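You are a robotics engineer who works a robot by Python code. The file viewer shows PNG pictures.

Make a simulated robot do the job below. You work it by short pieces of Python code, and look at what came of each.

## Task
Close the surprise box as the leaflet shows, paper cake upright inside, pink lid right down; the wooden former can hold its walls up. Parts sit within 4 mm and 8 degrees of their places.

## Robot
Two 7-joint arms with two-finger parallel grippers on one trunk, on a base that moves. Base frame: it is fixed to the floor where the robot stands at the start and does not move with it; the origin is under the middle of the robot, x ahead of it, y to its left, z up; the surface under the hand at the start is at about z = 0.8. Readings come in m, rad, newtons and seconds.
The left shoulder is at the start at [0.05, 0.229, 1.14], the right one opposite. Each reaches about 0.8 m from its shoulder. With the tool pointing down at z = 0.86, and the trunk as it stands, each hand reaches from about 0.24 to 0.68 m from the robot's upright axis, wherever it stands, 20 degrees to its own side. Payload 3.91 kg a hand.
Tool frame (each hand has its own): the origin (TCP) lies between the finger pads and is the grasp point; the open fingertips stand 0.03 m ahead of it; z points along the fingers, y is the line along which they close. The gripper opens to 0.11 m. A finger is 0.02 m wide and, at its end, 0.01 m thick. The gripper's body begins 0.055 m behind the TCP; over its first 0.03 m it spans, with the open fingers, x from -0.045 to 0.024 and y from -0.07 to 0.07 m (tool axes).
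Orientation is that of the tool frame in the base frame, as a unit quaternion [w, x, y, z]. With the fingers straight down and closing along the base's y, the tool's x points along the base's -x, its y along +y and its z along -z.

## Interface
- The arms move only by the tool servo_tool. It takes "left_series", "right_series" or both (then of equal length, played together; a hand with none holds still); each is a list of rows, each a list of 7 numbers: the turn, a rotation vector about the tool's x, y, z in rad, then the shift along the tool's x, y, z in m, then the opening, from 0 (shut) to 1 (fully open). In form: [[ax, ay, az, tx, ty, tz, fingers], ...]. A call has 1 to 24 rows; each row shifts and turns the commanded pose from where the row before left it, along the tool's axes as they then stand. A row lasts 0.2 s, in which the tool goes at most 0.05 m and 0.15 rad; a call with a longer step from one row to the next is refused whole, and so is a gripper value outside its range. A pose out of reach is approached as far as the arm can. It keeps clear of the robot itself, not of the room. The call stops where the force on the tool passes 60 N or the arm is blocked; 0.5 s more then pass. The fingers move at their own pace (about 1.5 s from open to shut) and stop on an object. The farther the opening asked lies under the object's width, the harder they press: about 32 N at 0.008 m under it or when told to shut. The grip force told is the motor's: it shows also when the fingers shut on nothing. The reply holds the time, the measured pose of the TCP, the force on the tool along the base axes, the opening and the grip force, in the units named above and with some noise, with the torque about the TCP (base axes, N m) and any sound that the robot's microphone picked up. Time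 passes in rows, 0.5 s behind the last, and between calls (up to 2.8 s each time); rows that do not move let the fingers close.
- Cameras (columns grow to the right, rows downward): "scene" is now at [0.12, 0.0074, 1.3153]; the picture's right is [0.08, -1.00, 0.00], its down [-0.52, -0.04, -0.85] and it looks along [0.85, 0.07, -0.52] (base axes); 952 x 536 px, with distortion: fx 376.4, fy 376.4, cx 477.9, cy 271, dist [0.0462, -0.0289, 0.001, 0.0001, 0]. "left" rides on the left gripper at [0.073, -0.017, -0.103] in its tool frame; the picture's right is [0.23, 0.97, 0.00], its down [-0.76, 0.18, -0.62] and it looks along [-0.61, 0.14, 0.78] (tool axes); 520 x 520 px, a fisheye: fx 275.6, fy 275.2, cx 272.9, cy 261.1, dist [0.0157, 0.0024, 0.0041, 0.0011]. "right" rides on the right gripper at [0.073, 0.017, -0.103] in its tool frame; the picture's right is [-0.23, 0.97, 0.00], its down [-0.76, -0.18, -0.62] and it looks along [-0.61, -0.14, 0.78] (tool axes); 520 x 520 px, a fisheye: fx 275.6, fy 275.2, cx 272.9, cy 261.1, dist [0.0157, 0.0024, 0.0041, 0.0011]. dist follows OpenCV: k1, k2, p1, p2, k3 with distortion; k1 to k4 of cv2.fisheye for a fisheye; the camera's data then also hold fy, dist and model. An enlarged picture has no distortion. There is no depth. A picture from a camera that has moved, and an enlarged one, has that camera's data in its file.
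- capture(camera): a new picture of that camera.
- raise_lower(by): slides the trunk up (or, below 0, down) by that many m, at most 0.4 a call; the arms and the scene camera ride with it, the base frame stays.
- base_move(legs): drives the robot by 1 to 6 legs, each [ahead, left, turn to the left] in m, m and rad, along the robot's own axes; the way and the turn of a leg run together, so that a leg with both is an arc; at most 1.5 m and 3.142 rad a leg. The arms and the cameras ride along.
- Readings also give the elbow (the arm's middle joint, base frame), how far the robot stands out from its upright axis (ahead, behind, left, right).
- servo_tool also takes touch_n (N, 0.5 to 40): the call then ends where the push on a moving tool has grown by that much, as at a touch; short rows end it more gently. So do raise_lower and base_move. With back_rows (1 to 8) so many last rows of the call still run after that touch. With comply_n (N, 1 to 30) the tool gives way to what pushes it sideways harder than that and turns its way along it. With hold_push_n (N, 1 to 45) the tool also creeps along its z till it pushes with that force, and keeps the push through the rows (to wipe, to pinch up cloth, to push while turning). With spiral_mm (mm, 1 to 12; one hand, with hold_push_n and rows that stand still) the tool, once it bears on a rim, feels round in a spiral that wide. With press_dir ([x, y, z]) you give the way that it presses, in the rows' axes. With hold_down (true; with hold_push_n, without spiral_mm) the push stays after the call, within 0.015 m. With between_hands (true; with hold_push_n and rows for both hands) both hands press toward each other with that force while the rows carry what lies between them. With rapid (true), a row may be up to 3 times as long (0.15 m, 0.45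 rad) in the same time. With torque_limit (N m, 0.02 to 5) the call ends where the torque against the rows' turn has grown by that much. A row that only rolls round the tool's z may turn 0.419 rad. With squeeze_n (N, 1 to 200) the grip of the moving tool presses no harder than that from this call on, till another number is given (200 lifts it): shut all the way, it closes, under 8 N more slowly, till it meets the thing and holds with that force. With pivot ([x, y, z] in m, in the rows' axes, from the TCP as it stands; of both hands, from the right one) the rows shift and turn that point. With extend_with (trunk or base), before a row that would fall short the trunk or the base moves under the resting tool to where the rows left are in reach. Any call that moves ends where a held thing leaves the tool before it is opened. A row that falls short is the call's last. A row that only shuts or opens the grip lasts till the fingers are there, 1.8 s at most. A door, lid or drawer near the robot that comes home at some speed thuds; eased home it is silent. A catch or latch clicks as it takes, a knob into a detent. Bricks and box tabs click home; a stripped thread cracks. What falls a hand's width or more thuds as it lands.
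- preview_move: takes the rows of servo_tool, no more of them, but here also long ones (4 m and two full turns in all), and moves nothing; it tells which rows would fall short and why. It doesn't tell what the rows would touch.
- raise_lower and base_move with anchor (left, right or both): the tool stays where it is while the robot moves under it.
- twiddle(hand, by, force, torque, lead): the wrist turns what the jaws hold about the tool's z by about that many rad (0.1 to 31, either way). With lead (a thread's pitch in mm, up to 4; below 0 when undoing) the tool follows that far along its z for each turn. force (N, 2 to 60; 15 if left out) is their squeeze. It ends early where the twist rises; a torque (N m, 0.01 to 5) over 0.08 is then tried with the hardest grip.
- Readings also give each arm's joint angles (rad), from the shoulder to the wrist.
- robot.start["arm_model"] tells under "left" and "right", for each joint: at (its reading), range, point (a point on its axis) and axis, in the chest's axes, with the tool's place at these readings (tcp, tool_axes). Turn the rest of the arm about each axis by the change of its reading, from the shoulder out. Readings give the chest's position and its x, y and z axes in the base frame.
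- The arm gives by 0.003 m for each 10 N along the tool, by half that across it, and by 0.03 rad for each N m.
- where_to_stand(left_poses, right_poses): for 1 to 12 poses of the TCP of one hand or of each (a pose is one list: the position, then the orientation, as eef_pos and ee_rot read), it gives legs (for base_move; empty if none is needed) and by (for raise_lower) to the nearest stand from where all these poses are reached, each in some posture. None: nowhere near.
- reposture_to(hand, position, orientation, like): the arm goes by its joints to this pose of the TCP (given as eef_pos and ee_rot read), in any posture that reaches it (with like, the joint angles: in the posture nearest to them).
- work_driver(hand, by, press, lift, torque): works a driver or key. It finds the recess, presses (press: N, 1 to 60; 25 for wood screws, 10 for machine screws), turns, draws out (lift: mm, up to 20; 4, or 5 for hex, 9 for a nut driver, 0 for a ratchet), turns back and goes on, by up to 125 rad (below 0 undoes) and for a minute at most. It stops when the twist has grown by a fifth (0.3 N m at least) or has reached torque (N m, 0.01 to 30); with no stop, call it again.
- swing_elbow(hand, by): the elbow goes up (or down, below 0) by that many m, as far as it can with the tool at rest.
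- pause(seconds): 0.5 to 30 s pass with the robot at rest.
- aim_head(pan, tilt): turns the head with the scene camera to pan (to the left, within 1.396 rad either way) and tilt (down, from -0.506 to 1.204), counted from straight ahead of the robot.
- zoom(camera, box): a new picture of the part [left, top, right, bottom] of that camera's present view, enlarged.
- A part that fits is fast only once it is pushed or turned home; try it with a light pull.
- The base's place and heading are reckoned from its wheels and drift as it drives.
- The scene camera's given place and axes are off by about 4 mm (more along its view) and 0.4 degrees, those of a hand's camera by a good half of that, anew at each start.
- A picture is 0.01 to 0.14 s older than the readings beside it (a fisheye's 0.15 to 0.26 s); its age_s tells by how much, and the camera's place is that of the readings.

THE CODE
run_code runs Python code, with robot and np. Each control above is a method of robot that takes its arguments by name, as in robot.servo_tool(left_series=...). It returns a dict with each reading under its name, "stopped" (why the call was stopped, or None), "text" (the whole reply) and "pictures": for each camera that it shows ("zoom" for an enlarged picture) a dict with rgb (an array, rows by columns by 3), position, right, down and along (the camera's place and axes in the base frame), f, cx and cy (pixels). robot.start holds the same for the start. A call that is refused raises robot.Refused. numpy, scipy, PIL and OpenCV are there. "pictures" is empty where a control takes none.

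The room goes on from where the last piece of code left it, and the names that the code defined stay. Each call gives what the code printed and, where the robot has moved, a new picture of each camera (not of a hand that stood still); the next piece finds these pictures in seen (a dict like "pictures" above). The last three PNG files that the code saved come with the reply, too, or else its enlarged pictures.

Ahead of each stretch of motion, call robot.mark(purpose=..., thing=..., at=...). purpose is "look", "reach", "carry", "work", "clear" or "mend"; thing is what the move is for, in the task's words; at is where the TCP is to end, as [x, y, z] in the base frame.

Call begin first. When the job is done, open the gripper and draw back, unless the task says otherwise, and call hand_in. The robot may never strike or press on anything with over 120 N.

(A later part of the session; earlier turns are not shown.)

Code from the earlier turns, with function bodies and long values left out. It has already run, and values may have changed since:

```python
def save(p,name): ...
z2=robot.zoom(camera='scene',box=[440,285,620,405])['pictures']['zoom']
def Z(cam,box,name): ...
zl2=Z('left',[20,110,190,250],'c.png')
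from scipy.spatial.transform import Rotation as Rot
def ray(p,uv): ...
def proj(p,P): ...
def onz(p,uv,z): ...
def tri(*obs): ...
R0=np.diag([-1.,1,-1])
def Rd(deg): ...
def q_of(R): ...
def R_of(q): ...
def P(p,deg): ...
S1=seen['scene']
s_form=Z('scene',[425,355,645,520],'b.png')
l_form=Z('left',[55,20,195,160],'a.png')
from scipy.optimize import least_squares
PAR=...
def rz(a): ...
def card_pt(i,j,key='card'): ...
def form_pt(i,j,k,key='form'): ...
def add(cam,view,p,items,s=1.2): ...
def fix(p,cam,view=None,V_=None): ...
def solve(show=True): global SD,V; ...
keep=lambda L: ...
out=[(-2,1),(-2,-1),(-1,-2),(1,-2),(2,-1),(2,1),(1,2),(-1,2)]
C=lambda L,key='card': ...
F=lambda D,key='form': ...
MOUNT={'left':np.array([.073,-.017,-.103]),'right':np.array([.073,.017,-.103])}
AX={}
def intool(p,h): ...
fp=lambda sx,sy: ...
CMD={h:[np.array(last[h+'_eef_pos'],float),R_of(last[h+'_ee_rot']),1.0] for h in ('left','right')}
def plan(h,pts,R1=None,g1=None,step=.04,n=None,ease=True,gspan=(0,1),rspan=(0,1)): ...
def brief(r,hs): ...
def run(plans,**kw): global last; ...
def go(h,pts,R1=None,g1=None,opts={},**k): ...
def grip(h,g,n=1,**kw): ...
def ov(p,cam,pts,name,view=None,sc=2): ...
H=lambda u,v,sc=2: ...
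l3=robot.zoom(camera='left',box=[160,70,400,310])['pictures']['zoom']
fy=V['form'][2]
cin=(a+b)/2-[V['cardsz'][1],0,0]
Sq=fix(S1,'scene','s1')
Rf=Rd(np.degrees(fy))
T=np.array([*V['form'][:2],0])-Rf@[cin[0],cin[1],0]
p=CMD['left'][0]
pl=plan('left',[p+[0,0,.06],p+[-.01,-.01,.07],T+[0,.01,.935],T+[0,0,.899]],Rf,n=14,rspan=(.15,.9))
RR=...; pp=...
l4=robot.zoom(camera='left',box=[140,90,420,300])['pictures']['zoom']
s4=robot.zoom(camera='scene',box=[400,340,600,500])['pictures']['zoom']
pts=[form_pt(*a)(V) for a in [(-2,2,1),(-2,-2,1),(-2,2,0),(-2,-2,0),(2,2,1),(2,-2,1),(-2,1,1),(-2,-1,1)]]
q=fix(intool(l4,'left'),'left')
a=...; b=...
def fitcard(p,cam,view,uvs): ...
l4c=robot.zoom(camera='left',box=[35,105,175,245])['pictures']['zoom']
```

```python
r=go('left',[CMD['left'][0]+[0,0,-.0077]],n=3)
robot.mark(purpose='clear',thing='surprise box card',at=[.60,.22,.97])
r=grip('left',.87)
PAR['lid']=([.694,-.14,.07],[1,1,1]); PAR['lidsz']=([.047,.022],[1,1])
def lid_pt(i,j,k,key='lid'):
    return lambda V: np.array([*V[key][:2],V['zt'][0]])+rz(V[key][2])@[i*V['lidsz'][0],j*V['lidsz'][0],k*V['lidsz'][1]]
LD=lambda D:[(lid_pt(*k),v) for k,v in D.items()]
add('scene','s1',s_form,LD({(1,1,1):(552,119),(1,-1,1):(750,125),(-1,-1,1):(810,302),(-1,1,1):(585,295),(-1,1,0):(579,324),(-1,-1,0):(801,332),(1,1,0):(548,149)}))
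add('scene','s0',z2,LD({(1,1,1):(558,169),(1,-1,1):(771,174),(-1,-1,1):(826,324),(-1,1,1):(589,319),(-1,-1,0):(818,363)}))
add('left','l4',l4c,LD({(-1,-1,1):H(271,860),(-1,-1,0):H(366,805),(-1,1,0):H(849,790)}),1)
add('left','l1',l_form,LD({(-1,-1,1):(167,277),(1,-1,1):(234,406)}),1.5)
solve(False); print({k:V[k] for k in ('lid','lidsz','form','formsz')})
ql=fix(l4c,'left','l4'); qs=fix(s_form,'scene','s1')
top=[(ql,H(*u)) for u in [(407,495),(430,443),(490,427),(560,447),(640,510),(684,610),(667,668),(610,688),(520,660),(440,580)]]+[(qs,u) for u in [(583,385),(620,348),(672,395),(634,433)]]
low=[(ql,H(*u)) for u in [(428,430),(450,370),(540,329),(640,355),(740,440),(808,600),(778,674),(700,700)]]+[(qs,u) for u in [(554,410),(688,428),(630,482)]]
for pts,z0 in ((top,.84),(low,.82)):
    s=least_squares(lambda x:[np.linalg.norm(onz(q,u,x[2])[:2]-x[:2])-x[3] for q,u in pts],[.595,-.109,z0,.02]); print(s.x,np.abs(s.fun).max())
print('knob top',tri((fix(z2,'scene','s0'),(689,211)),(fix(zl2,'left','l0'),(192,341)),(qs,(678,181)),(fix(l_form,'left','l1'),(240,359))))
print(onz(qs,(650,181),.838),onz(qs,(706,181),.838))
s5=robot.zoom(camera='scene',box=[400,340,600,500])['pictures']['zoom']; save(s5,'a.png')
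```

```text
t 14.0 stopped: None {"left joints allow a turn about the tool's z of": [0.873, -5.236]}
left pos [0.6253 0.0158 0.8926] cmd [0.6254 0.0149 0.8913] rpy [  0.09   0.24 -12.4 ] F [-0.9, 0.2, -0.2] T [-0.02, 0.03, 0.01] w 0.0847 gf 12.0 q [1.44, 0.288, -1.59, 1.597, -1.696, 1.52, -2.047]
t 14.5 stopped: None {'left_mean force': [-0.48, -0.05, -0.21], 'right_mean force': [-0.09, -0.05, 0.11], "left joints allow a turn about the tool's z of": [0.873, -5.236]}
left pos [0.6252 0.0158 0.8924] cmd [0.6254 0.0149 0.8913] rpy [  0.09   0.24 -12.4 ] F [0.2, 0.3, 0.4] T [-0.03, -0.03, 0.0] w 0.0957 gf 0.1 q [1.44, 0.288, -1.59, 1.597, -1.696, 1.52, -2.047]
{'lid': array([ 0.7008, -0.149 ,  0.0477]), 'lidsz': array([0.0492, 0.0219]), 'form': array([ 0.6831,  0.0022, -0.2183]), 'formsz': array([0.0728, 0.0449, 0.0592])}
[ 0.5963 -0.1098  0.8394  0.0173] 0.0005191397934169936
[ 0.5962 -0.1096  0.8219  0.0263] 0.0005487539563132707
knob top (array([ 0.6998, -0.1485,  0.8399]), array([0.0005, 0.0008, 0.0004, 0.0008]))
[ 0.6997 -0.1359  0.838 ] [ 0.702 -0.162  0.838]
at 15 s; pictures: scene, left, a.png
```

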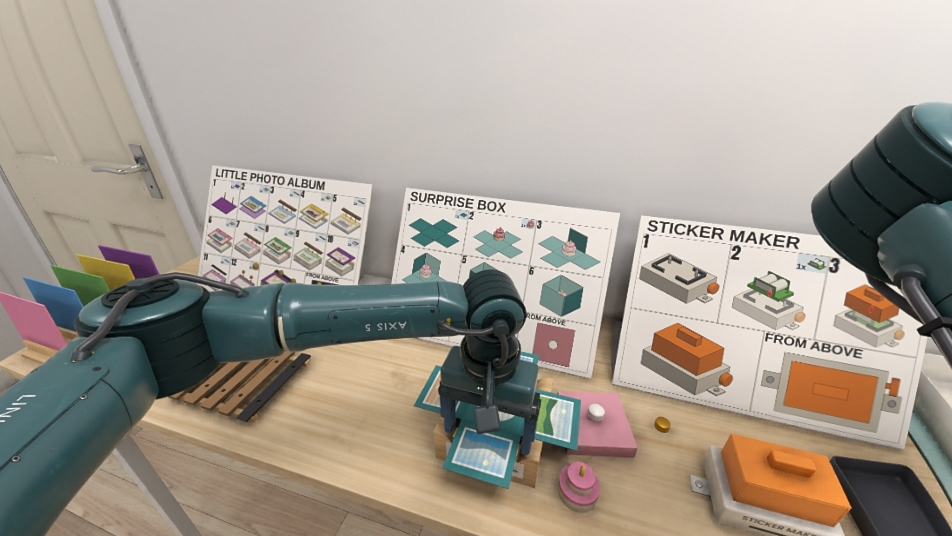

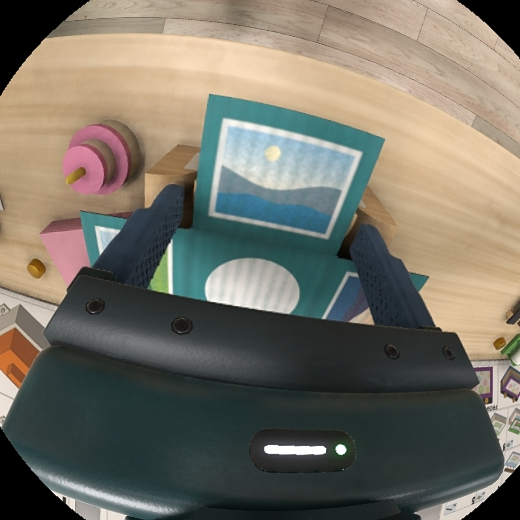

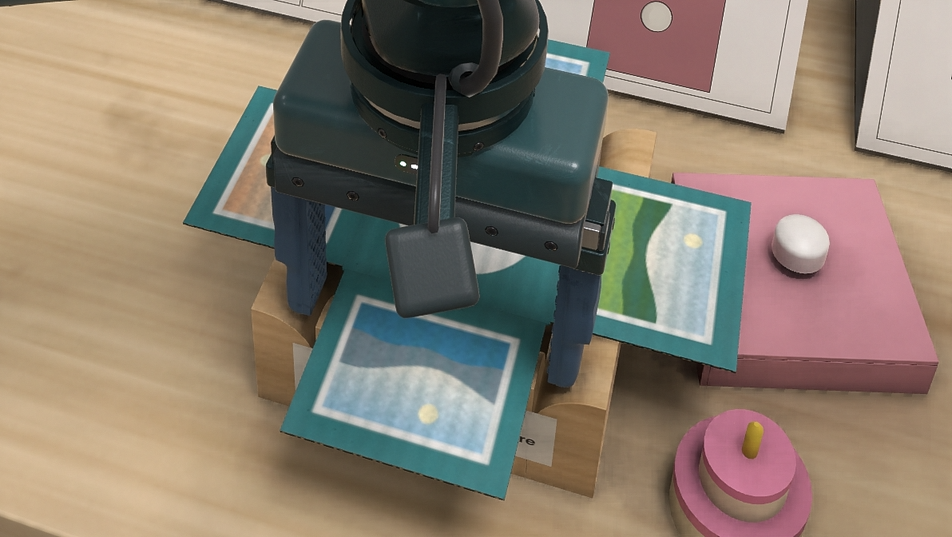

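```python
fitcard(s5,'scene','s1',[(281,430),(503,499),(736,371),(751,203),(609,53),None,(259,85),(183,223)])
def campose(h,p,R):
    q={k:v for k,v in robot.start['pictures'][h].items() if k!='rgb'}; A=R@AX[h]
    q.update(position=np.array(p)+R@MOUNT[h],right=A[:,0],down=A[:,1],along=A[:,2]); return q
Fc=np.array([*V['form'][:2],0]); fy=V['form'][2]
boxtop=[Fc+rz(fy)@[i*.049,j*.049,.875] for i,j in ((-1,1),(1,1),(1,-1),(-1,-1))]
for pos,roll in (((.70,.22,.96),25),((.72,.22,.95),30),((.72,.23,.93),35)):
    Rp=rz(fy)@Rot.from_euler('x',-roll,degrees=True).as_matrix()@R0
    p=CMD['left'][0]
    pl=plan('left',[p+[0,0,.08],p+[0,.04,.08],pos],Rp,1.0,rspan=(.2,1),gspan=(.3,1))
    print(pos,roll,Rp[:,2],proj(campose('left',pos,Rp),boxtop).round().tolist(),robot.preview_move(left_series=pl[0])['text'])
Ck=np.array([.5963,-.1097,0])
plr=plan('right',[Ck+[0,-.03,1.06],Ck+[0,0,.905]],Rd(3),.45,step=.048)
print(len(plr[0]),robot.preview_move(right_series=plr[0])['text'])
```

```text
card [0.6834 0.0017 0.8599] [  0.1821  -0.0265 -12.4184] res 0.9033386766868716 rel former [ 0.0004 -0.0005  0.8599] 0.09201007252157352
(0.7, 0.22, 0.96) 25 [-0.0915 -0.4126 -0.9063] [[155.0, 117.0], [152.0, 208.0], [101.0, 183.0], [98.0, 106.0]] every row is in reach
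(0.72, 0.22, 0.95) 30 [-0.1083 -0.4881 -0.866 ] [[162.0, 97.0], [156.0, 191.0], [109.0, 166.0], [110.0, 88.0]] every row is in reach
(0.72, 0.23, 0.93) 35 [-0.1242 -0.56   -0.8192] [[155.0, 99.0], [151.0, 193.0], [111.0, 166.0], [111.0, 89.0]] every row is in reach
13 right hand would fall short: row 7, 8, 9, 10, 11, 12, 13 (row 7: the arm would meet the robot's body; short by 0.038 m and 0.0 rad; another posture of the arm reaches the last pose; with extend_with the robot looks for a place from which the rows are in reach)
at 15 s; pictures: scene
```

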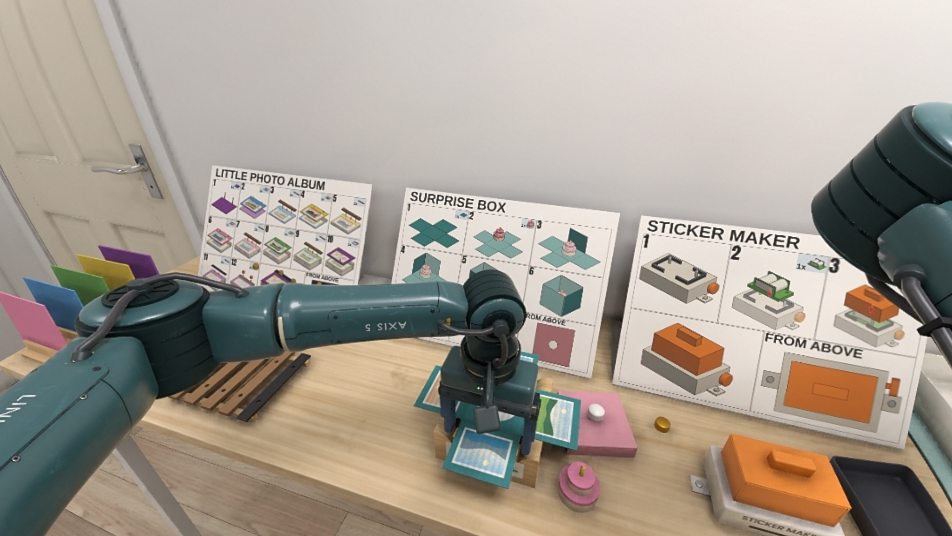

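```python
p=CMD['left'][0]
pl=plan('left',[p+[0,0,.05],Ck+[0,0,.95],Ck+[0,0,.897]],Rd(0),.42,n=8,rspan=(.2,1),gspan=(.15,.8))
pv=robot.preview_move(left_series=pl[0]+[[0,0,0,0,0,.043,.42]])['text']; print(pv)
if pv.startswith('every'):
    robot.mark(purpose='reach',thing='paper cake',at=[.5963,-.1097,.8545])
    r=run({'left':pl})
    l6=robot.zoom(camera='left',box=[190,110,350,270])['pictures']['zoom']
    circ=lambda c,r,z,n=12:[[c[0]+r*np.cos(t),c[1]+r*np.sin(t),z] for t in np.arange(n)*2*np.pi/n]
    ov(l6,'left',circ(Ck,.0173,.8394)+circ(Ck,.0263,.8219),'a.png')
    print(l6['position'],CMD['left'][0]+CMD['left'][1]@MOUNT['left'])
```

```text
every row is in reach
t 16.7 stopped: None {"left joints allow a turn about the tool's z of": [1.222, -4.712]}
left pos [ 0.5953 -0.1104  0.8972] cmd [ 0.5963 -0.1097  0.897 ] rpy [ 0.23  0.   -0.11] F [-0.3, 0.7, 0.2] T [0.02, -0.02, 0.01] w 0.0583 gf 0.0 q [1.447, -0.084, -1.593, 1.346, -1.689, 1.534, -1.712]
[ 0.5222 -0.1268  0.9992] [ 0.5233 -0.1267  1.    ]
at 17 s; pictures: scene, left, a.png
```

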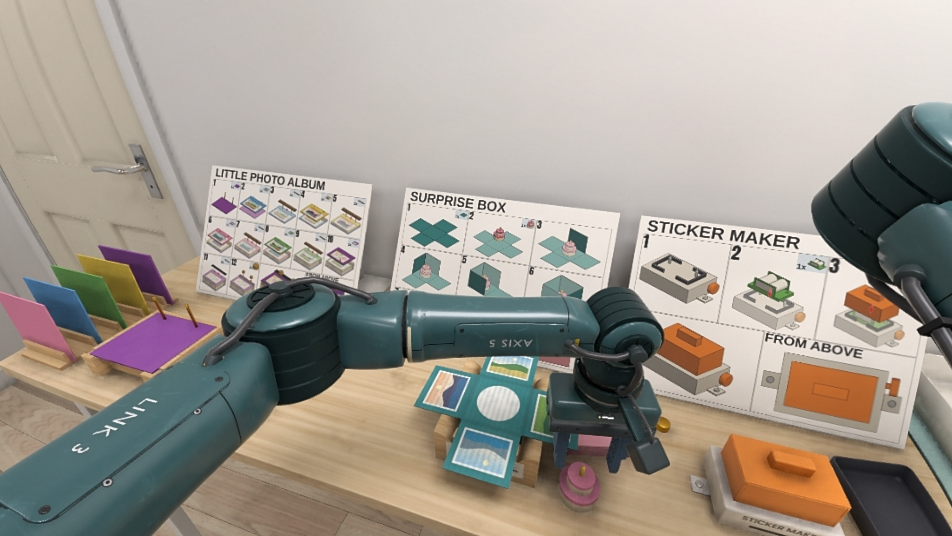

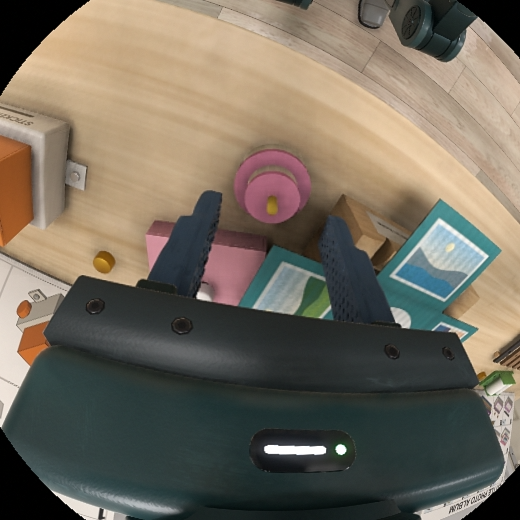

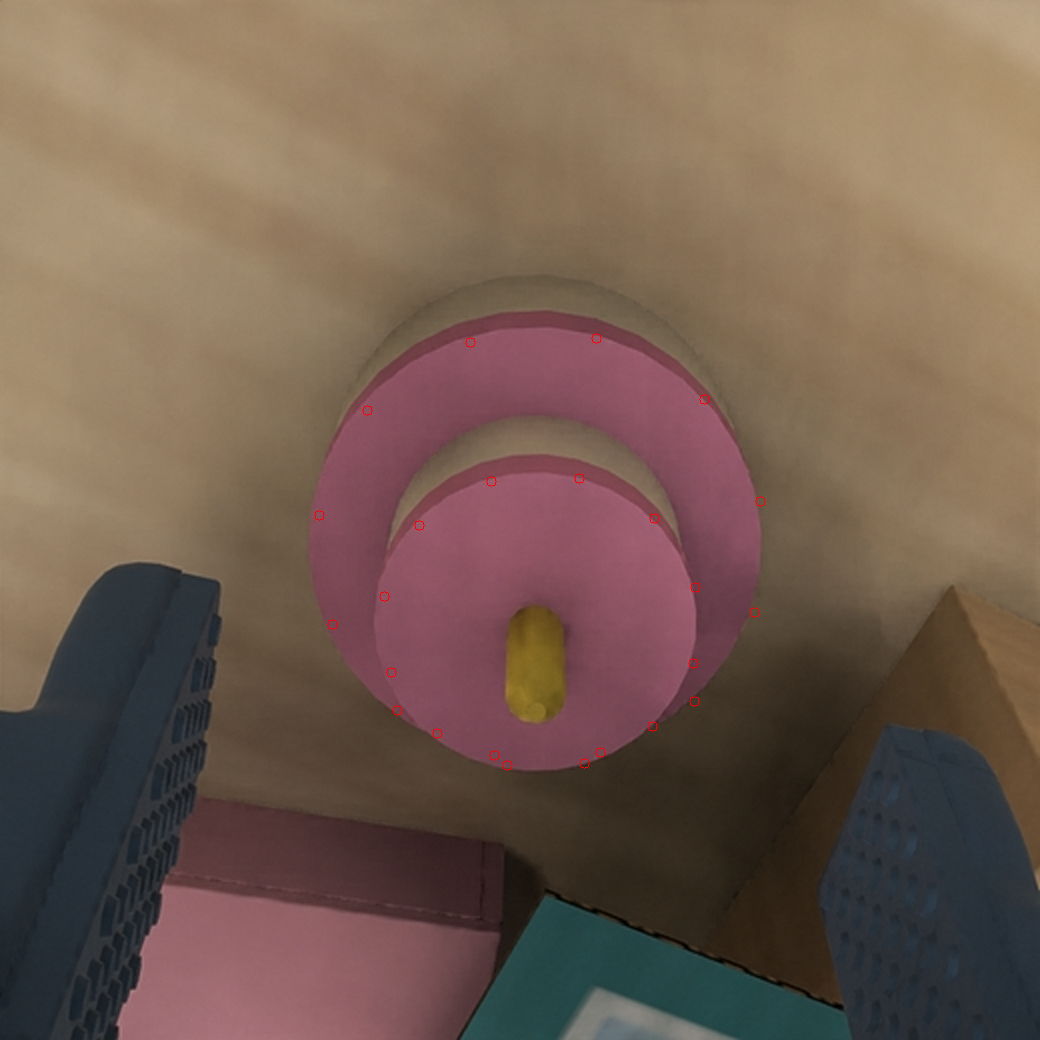

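```python
r=go('left',[[.5968,-.1098,.8545]],g1=.42,n=4)
r=grip('left',.2,squeeze_n=10)
l7=robot.zoom(camera='left',box=[190,130,350,290])['pictures']['zoom']
ov(intool(l7,'left'),'left',circ((0,0),.0175,.015)+circ((0,0),.0265,.0325),'a.png');
```

```text
t 18.2 stopped: None {"left joints allow a turn about the tool's z of": [1.222, -5.061]}
left pos [ 0.5959 -0.1105  0.8535] cmd [ 0.5968 -0.1098  0.8545] rpy [0.11 0.   0.  ] F [-0.3, -0.7, 0.7] T [0.0, 0.01, 0.03] w 0.0464 gf 0.0 q [1.381, -0.096, -1.651, 1.306, -1.74, 1.464, -1.726]
t 19.6 stopped: None {'left_mean force': [0.39, 0.11, -0.04], 'right_mean force': [0.03, 0.13, 0.13], "left joints allow a turn about the tool's z of": [1.222, -5.061]}
left pos [ 0.5958 -0.1106  0.8535] cmd [ 0.5968 -0.1098  0.8545] rpy [0.11 0.   0.  ] F [0.3, -0.6, -0.5] T [0.0, -0.01, 0.01] w 0.0332 gf 7.9 q [1.381, -0.096, -1.651, 1.306, -1.74, 1.464, -1.724]
at 20 s; pictures: scene, left, a.png
```

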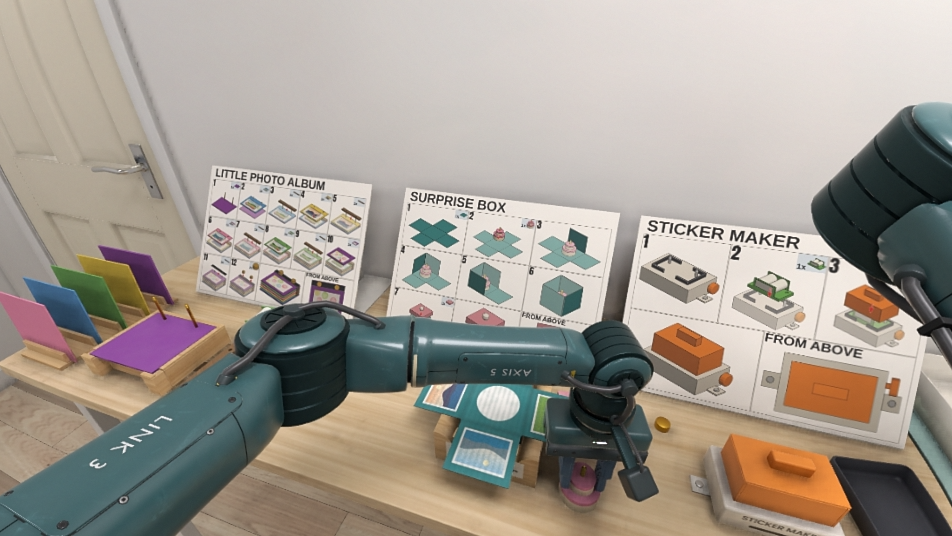

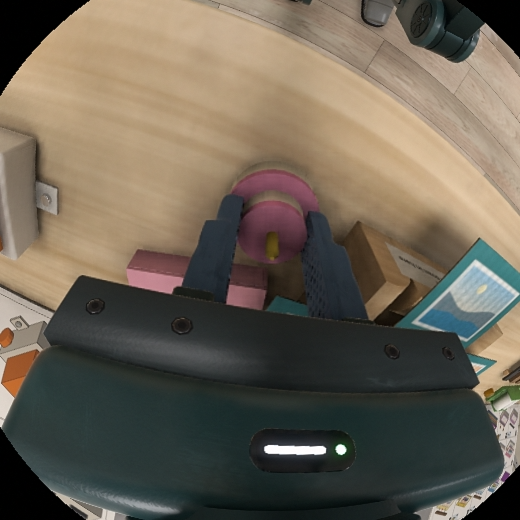

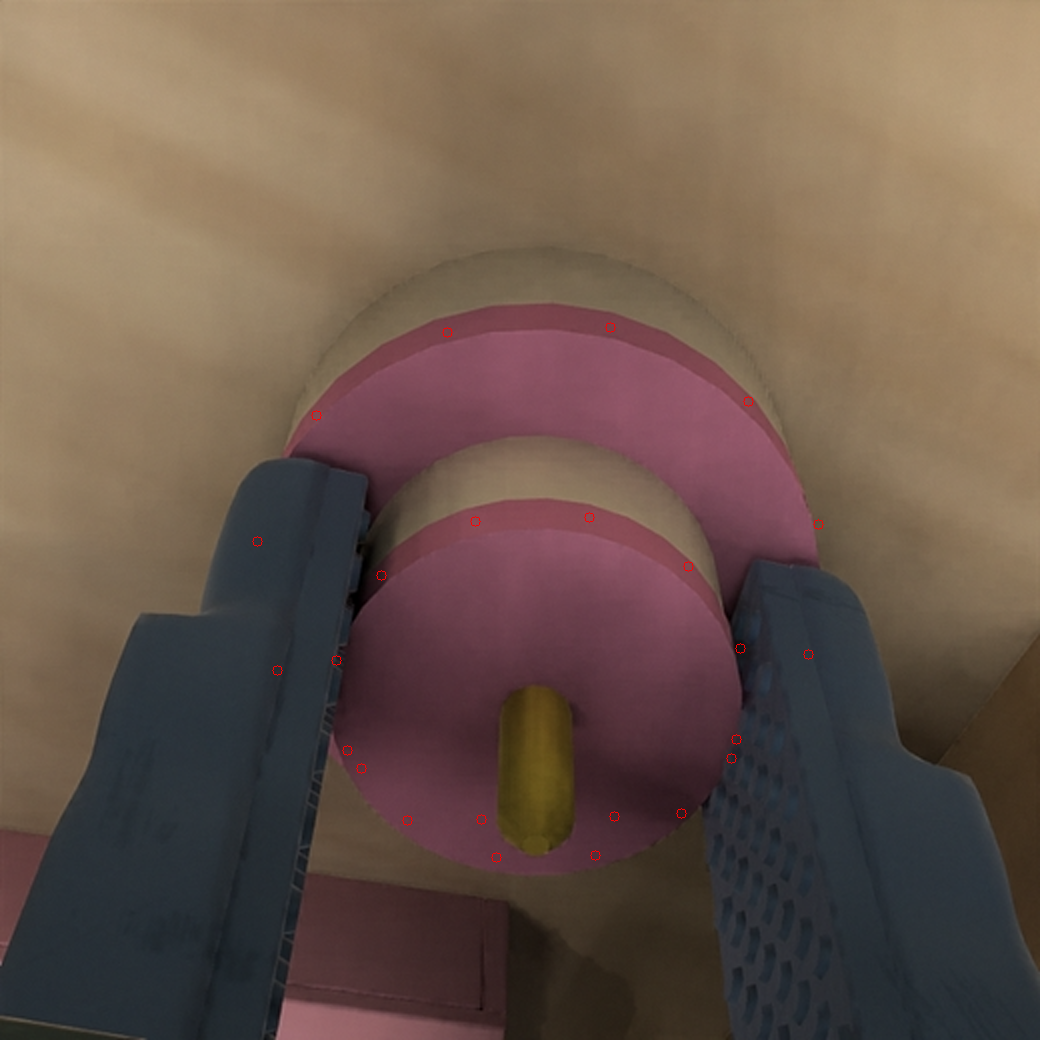

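```python
p=CMD['left'][0]; Tc=np.array([.6828,.0020,0])
pl=plan('left',[p+[-.03,-.008,.025],p+[-.04,-.01,.115],Tc+[0,0,.975],Tc+[0,0,.921]],Rd(np.degrees(fy)),n=12,rspan=(.3,.95))
def trace(h,pl):
    pp,RR=CMD[h][:2]; o=[]
    for row in pl[0]:
        pp=pp+RR@row[3:6]; RR=RR@Rot.from_rotvec(row[:3]).as_matrix(); o.append(pp)
    return np.array(o)
tr=trace('left',pl); ok=True
for pp in tr:
    f=rz(-fy)@(pp-Fc); gap=-.043-f[0]-.0265; print(pp,'bottom',round(pp[2]-.054,4),'gap',round(gap,4))
    if .832<pp[2]-.054<.8655 and gap<.004: ok=False
pv=robot.preview_move(left_series=pl[0]+[[0,0,0,0,0,.068,.2]])['text']; print(pv,ok)
if ok and pv.startswith('every'):
    robot.mark(purpose='carry',thing='paper cake',at=[.683,.002,.914])
    r=run({'left':pl})
    l8=robot.zoom(camera='left',box=[130,50,420,310])['pictures']['zoom']
    s8=robot.zoom(camera='scene',box=[400,340,600,500])['pictures']['zoom']; save(s8,'b.png')
    pts=[form_pt(*a)(V) for a in [(-2,2,1),(-2,-2,1),(-2,1,1),(-2,-1,1)]]
    ov(l8,'left',pts+circ(Fc,.0265,.921-.0315),'a.png')
    print(l8['position'],CMD['left'][0]+CMD['left'][1]@MOUNT['left'])
```

```text
[ 0.5879 -0.112   0.8651] bottom 0.8111 gap -0.0013
[ 0.582  -0.1122  0.8794] bottom 0.8254 gap 0.0045
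[ 0.5801 -0.1091  0.8972] bottom 0.8432 gap 0.0069
[ 0.5844 -0.1008  0.9161] bottom 0.8621 gap 0.0045
[ 0.5951 -0.0874  0.9325] bottom 0.8785 gap -0.003
[ 0.6102 -0.0708  0.9442] bottom 0.8902 gap -0.0141
[ 0.6272 -0.0532  0.9507] bottom 0.8967 gap -0.0269
[ 0.6439 -0.0363  0.9524] bottom 0.8984 gap -0.0395
[ 0.6588 -0.0215  0.9499] bottom 0.8959 gap -0.0509
[ 0.671  -0.0095  0.9438] bottom 0.8898 gap -0.0602
[ 0.6796 -0.0011  0.9341] bottom 0.8801 gap -0.0668
[0.6828 0.002  0.921 ] bottom 0.867 gap -0.0692
every row is in reach True
t 22.4 stopped: None {"left joints allow a turn about the tool's z of": [0.698, -5.236]}
left pos [0.6823 0.0019 0.9208] cmd [0.6828 0.002  0.921 ] rpy [ -0.13   0.1  -12.4 ] F [0.6, 0.8, 0.4] T [0.01, -0.02, -0.02] w 0.0328 gf 8.2 q [1.496, 0.178, -1.555, 1.312, -1.641, 1.553, -2.224]
[0.6058 0.0007 1.0221] [0.6079 0.0012 1.024 ]
at 22 s; pictures: scene, left, b.png, a.png
```

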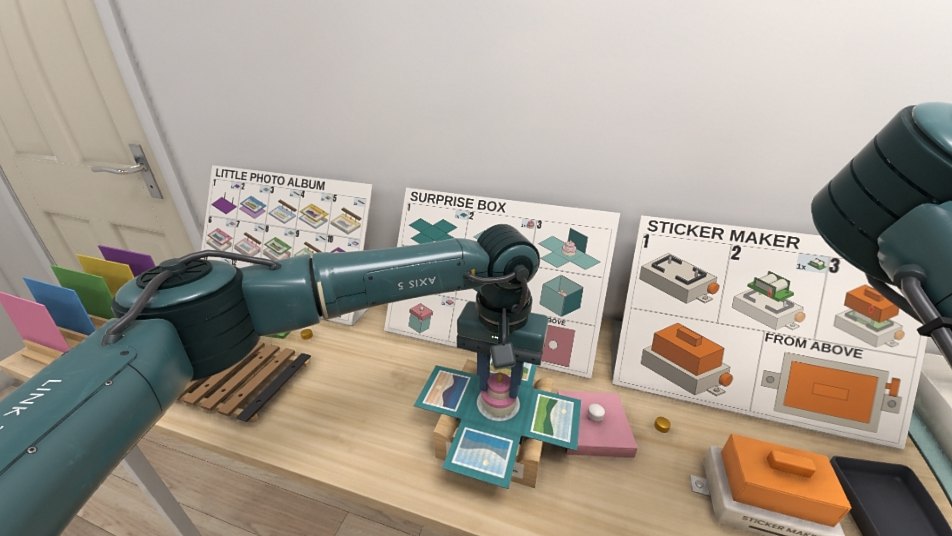

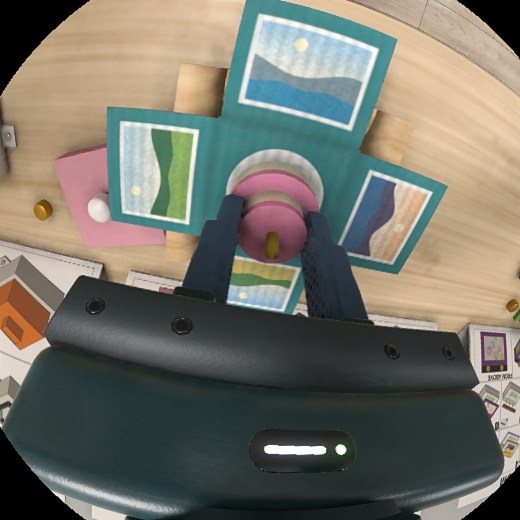

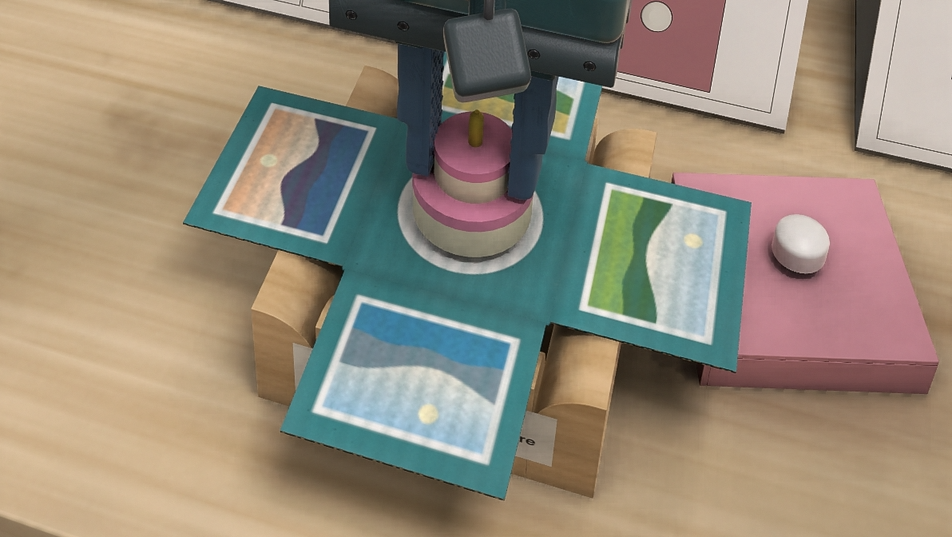

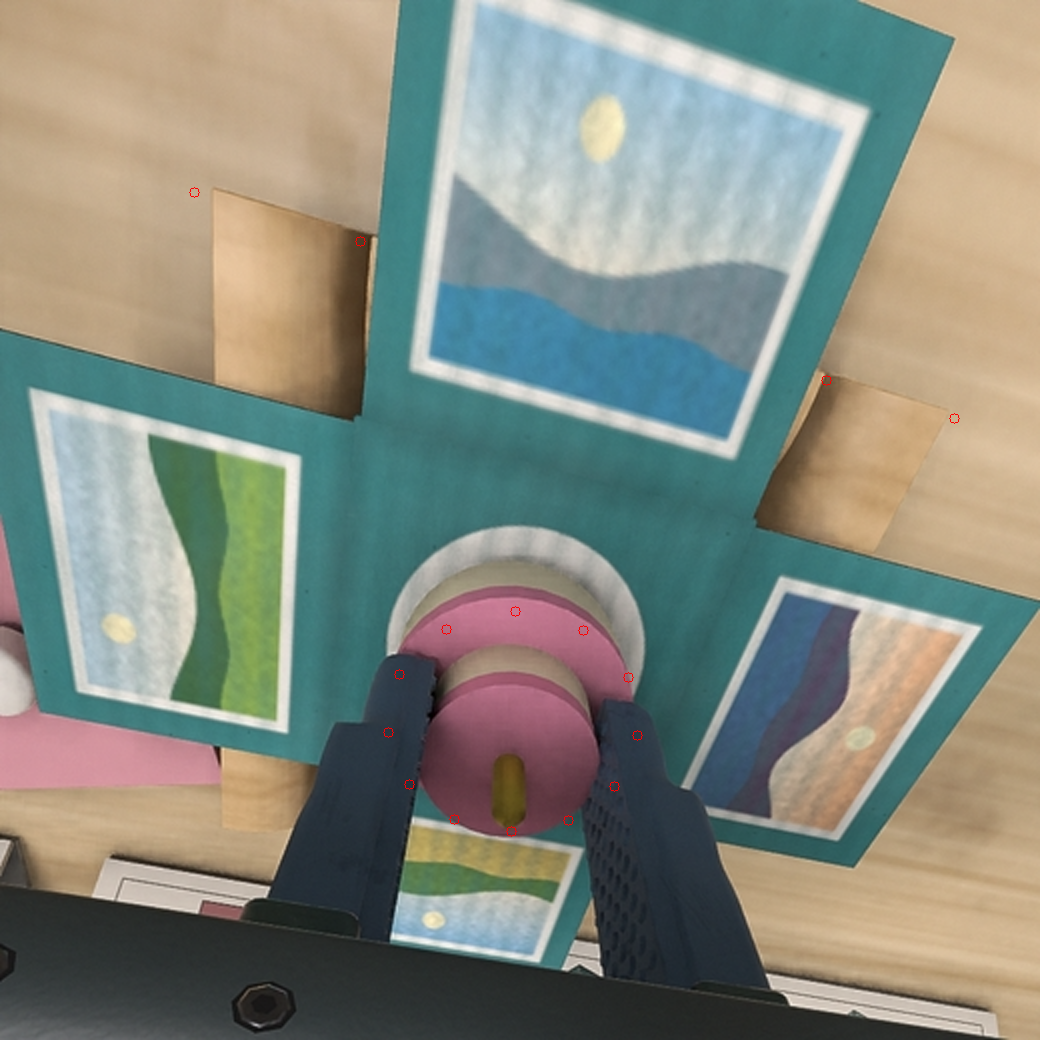

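```python
l8=robot.zoom(camera='left',box=[130,50,420,310])['pictures']['zoom']
ov(l8,'left',pts+circ(Fc,.0265,.921-.0315),'a.png')
print(l8['position'],CMD['left'][0]+CMD['left'][1]@MOUNT['left'],seen['left']['position'])
s8=robot.zoom(camera='scene',box=[460,370,540,430])['pictures']['zoom']
ov(s8,'scene',circ(Fc,.0265,.921-.0315)+circ(Fc,.031,.86),'b.png','s1',1);
```

```text
[0.6058 0.0007 1.0221] [0.6079 0.0012 1.024 ] [0.6058 0.0007 1.0221]
at 22 s; pictures: a.png, b.png
```

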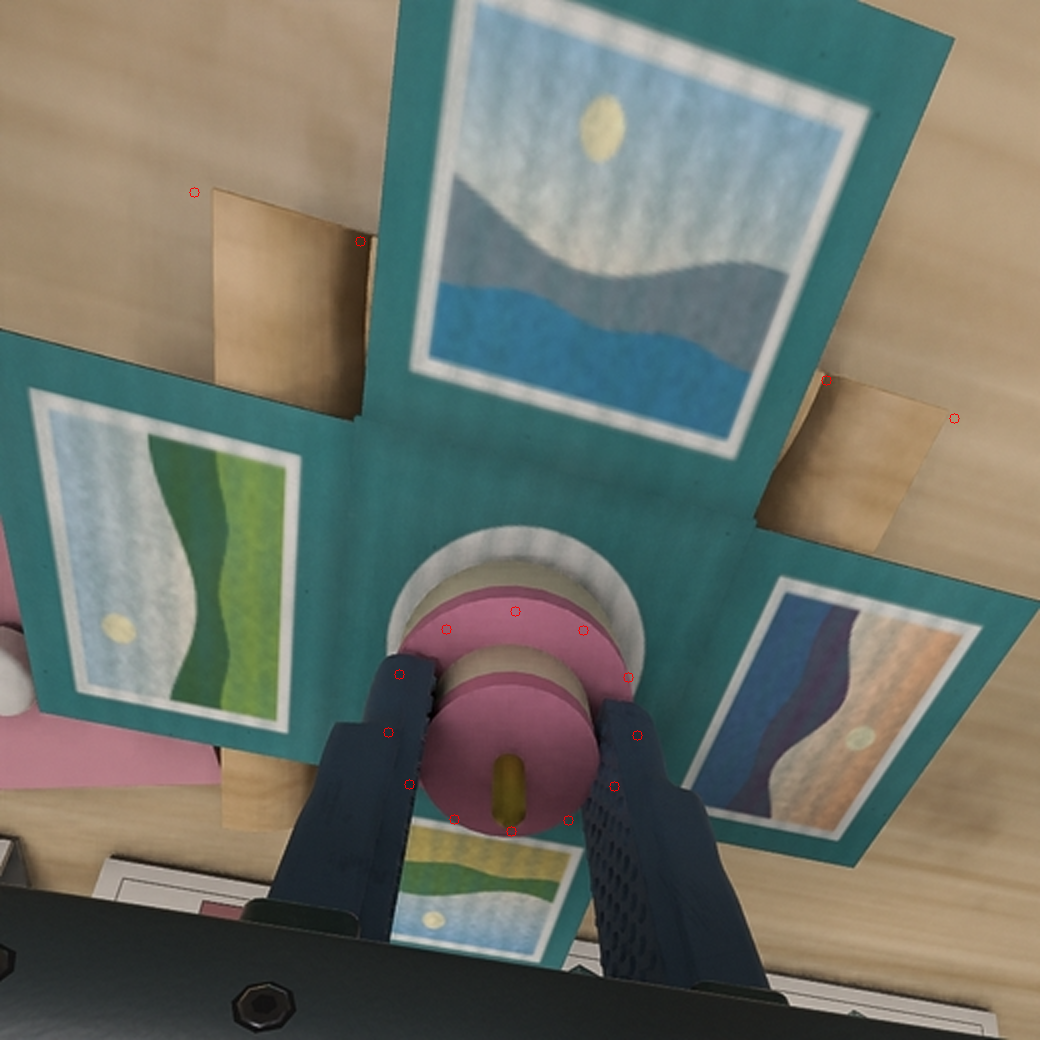

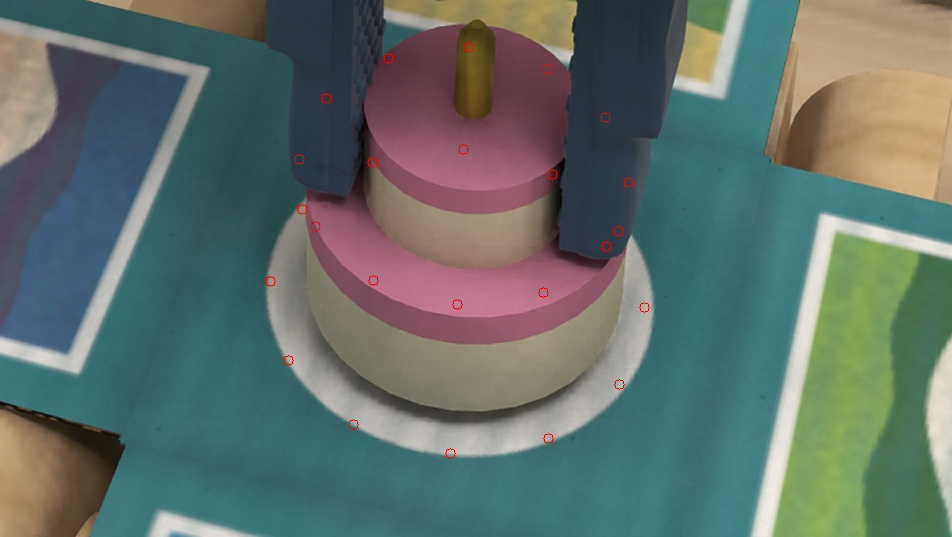

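```python
r=robot.pause(seconds=.5); last=r; brief(r,['left'])
l8=robot.zoom(camera='left',box=[130,50,420,310])['pictures']['zoom']
ov(l8,'left',pts+circ(Fc,.0265,.921-.0315),'a.png')
print(l8['position'],CMD['left'][0]+CMD['left'][1]@MOUNT['left'])
s8=robot.zoom(camera='scene',box=[460,370,540,430])['pictures']['zoom']
ov(s8,'scene',circ(Fc,.0265,.921-.0315)+circ(Fc,.031,.86),'b.png','s1',1);
```

```text
t 22.9 stopped: None {'left_mean force': [0.21, 0.05, -0.21], 'right_mean force': [0.31, 0.36, 0.14]}
left pos [0.6823 0.0018 0.9211] cmd [0.6828 0.002  0.921 ] rpy [ -0.11  -0.01 -12.4 ] F [-0.3, 0.1, -0.4] T [0.02, -0.04, -0.03] w 0.0328 gf 8.2 q [1.496, 0.178, -1.555, 1.314, -1.642, 1.553, -2.222]
[0.6057 0.0005 1.0224] [0.6079 0.0012 1.024 ]
at 23 s; pictures: scene, a.png, b.png
```

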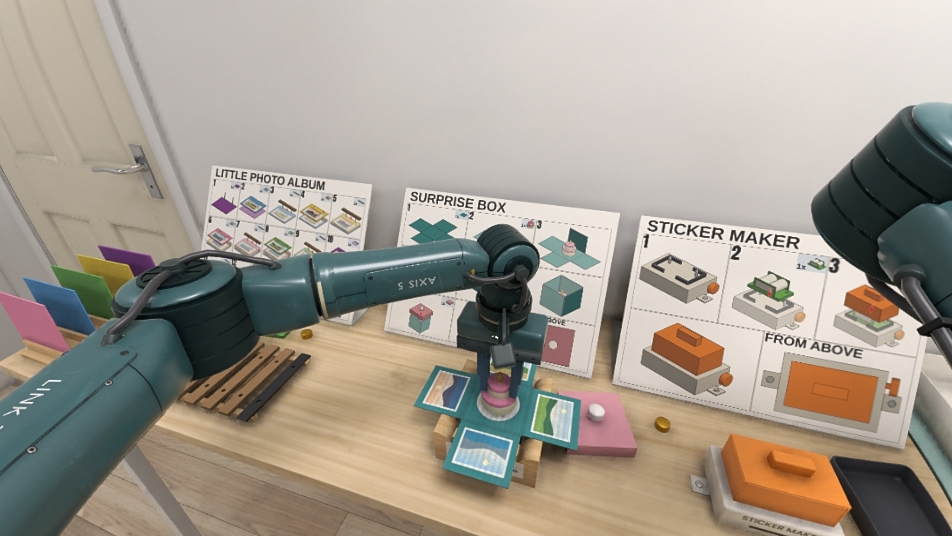

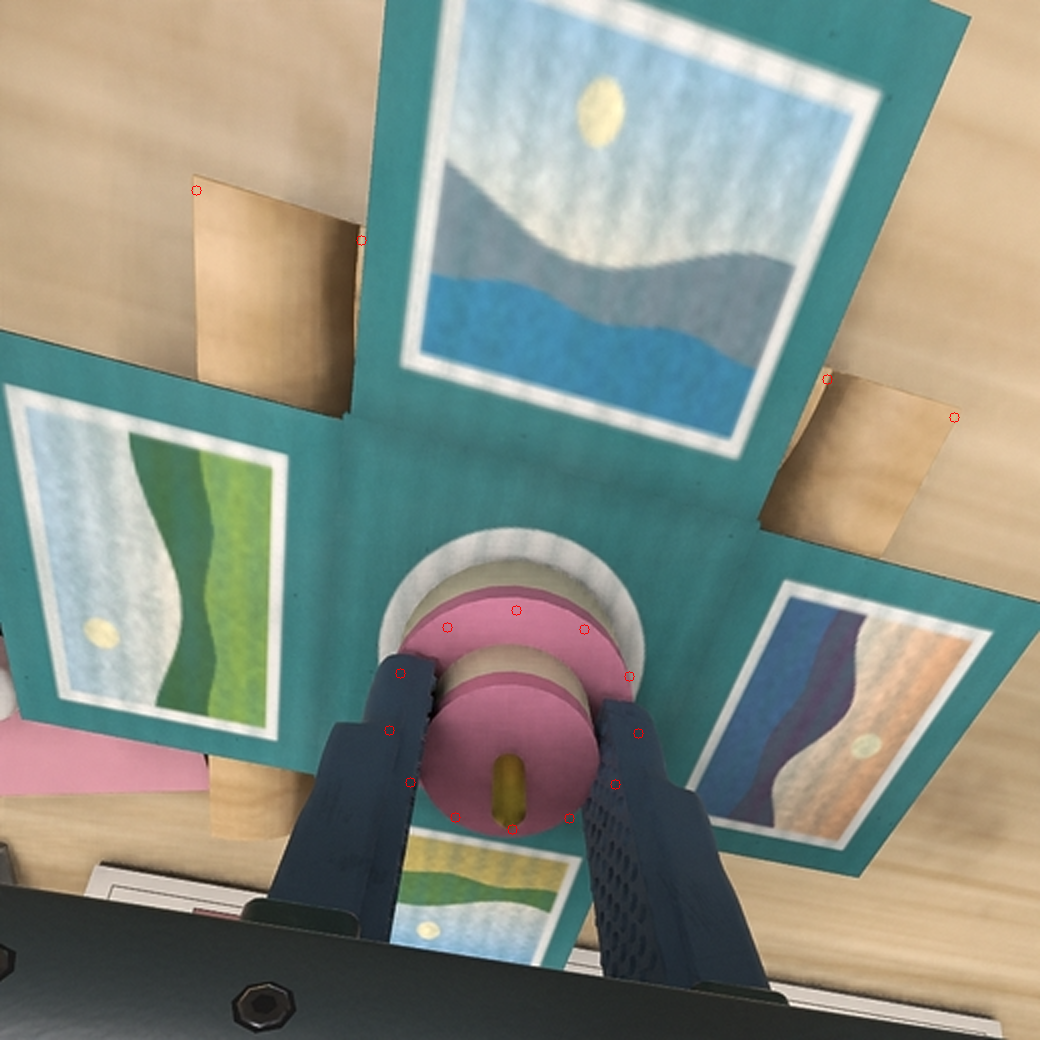

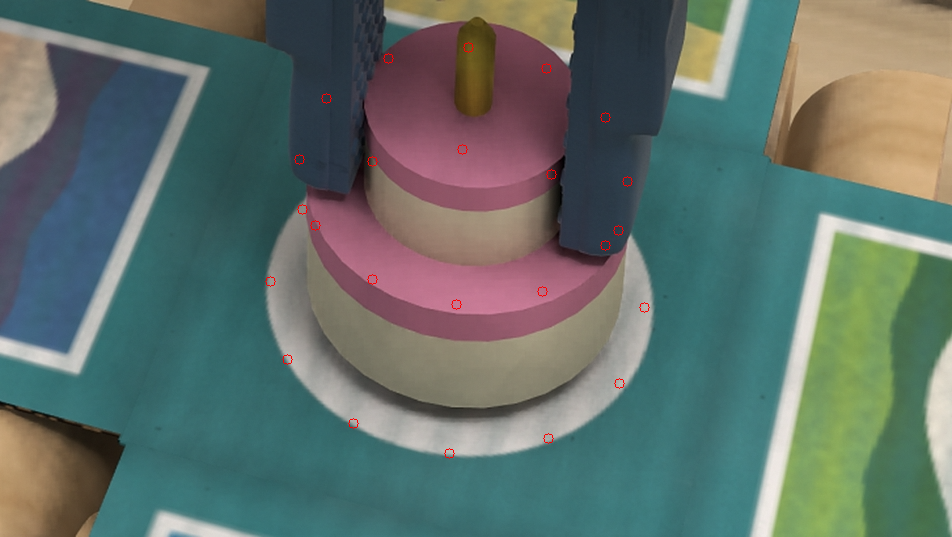

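```python
q=fix(intool(l8,'left'),'left')
for z in (.059,.060,.061,.062):
    a,b,c,d=[onz(q,H(*u),z) for u in [(959,406),(193,174),(828,367),(360,225)]]
    e,f=[onz(q,H(*u),z-.001) for u in [(970,18),(860,876)]]; w=np.linalg.norm(a-b)
    print(z,'outer',round(w,4),'inner',np.linalg.norm(c-d).round(4),'centre',(a+b)/2-[w/2,0,0],'card',e,f,onz(q,H(343,418),z-.001),onz(q,H(761,529),z-.001))
q=fix(intool(l7,'left'),'left')
U=[(336,700),(390,576),(470,535),(540,527),(620,540),(700,592),(742,690),(660,843),(535,875),(400,833)]
for z in (.0135,.0145):
    s=least_squares(lambda x:[np.linalg.norm(onz(q,H(*u),z)[:2]-x[:2])-x[2] for u in U],[0,0,.02]); print(z,s.x)
```

```text
0.059 outer 0.1447 inner 0.0888 centre [0.0003 0.0012 0.059 ] card [0.1173 0.0439 0.058 ] [-0.0433  0.1186  0.058 ] [ 0.0431 -0.0436  0.058 ] [0.0424 0.0455 0.058 ]
0.06 outer 0.1456 inner 0.0893 centre [-0.0002  0.0014  0.06  ] card [0.1176 0.0443 0.059 ] [-0.0441  0.1195  0.059 ] [ 0.0429 -0.0438  0.059 ] [0.0422 0.0459 0.059 ]
0.061 outer 0.1465 inner 0.0899 centre [-0.0006  0.0015  0.061 ] card [0.1179 0.0447 0.06  ] [-0.0448  0.1203  0.06  ] [ 0.0427 -0.044   0.06  ] [0.042  0.0463 0.06  ]
0.062 outer 0.1474 inner 0.0904 centre [-0.0011  0.0016  0.062 ] card [0.1182 0.045  0.061 ] [-0.0455  0.1212  0.061 ] [ 0.0425 -0.0441  0.061 ] [0.0418 0.0467 0.061 ]
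0.0135 [-0.0005  0.      0.0175]
0.0145 [-0.0011  0.0002  0.0176]
at 23 s; pictures: none, as the robot has not moved
```

```python
p=CMD['left'][0]+CMD['left'][1]@[0,.001,.0063]
r=go('left',[p],n=2)
robot.mark(purpose='work',thing='surprise box card with paper cake, into the wooden former',at=[.683,.003,.855])
r=go('left',[p+[0,0,-.032]],n=8,ease=False,opts=dict(touch_n=7))
Z('scene',[400,340,600,500],'a.png');
```

```text
t 23.6 stopped: None {"left joints allow a turn about the tool's z of": [0.698, -5.236]}
left pos [0.6813 0.0023 0.9152] cmd [0.683  0.003  0.9147] rpy [ -0.11  -0.01 -12.4 ] F [0.6, 0.6, 0.5] T [0.0, -0.04, 0.02] w 0.0328 gf 8.3 q [1.487, 0.182, -1.56, 1.314, -1.649, 1.545, -2.224]
t 25.5 stopped: stopped in row 6 (left hand): the force on the tool changed by as much as was asked; the commanded pose now lies on the row's line, as far along as the tool got {"left joints allow a turn about the tool's z of": [0.698, -5.236], 'stopped in row 6 (left hand)': "the force on the tool changed by as much as was asked; the commanded pose now lies on the row's line, as far along as the tool got"}
left pos [0.6808 0.0023 0.9011] cmd [0.6808 0.0023 0.9011] rpy [  0.    0.  -12.4] F [0.6, 0.6, 2.4] T [0.0, -0.04, -0.02] w 0.0328 gf 8.2 q [1.466, 0.175, -1.574, 1.304, -1.665, 1.522, -2.229]
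at 25 s; pictures: scene, left, a.png
```

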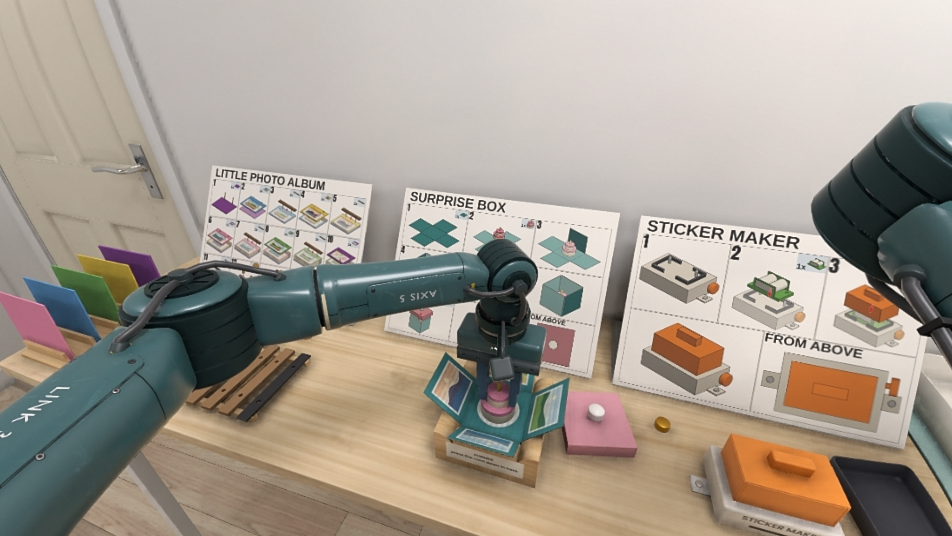

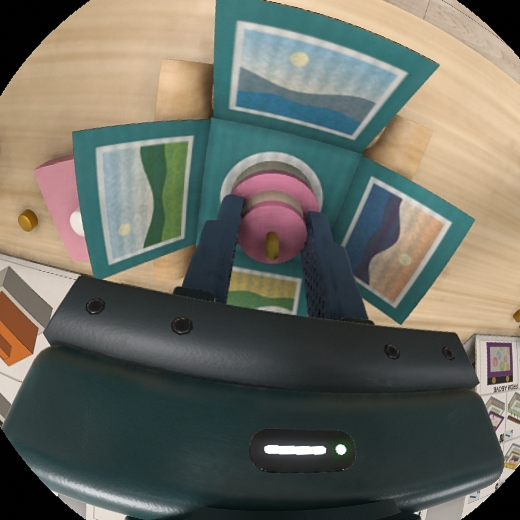

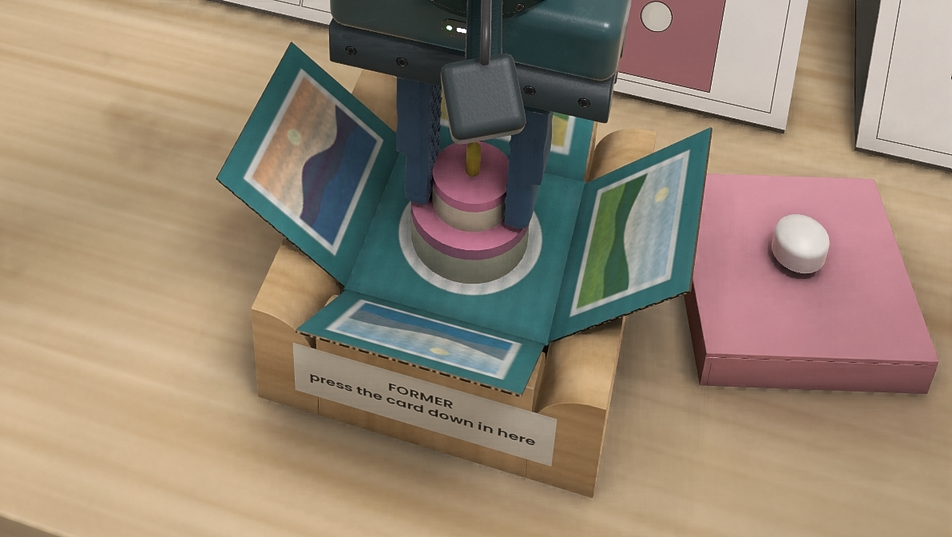

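```python
r=go('left',[CMD['left'][0]+[.0003,0,-.042]],n=15,ease=False,opts=dict(touch_n=13))
Z('scene',[400,340,600,500],'a.png');
```

```text
t 28.9 stopped: None {"left joints allow a turn about the tool's z of": [0.698, -5.585]}
left pos [0.6825 0.0017 0.8572] cmd [0.6811 0.0023 0.8591] rpy [  0.    0.  -12.4] F [-0.6, 0.6, 1.2] T [-0.01, 0.0, -0.06] w 0.0328 gf 7.7 q [1.4, 0.166, -1.614, 1.272, -1.71, 1.454, -2.239]
at 29 s; pictures: scene, left, a.png
```

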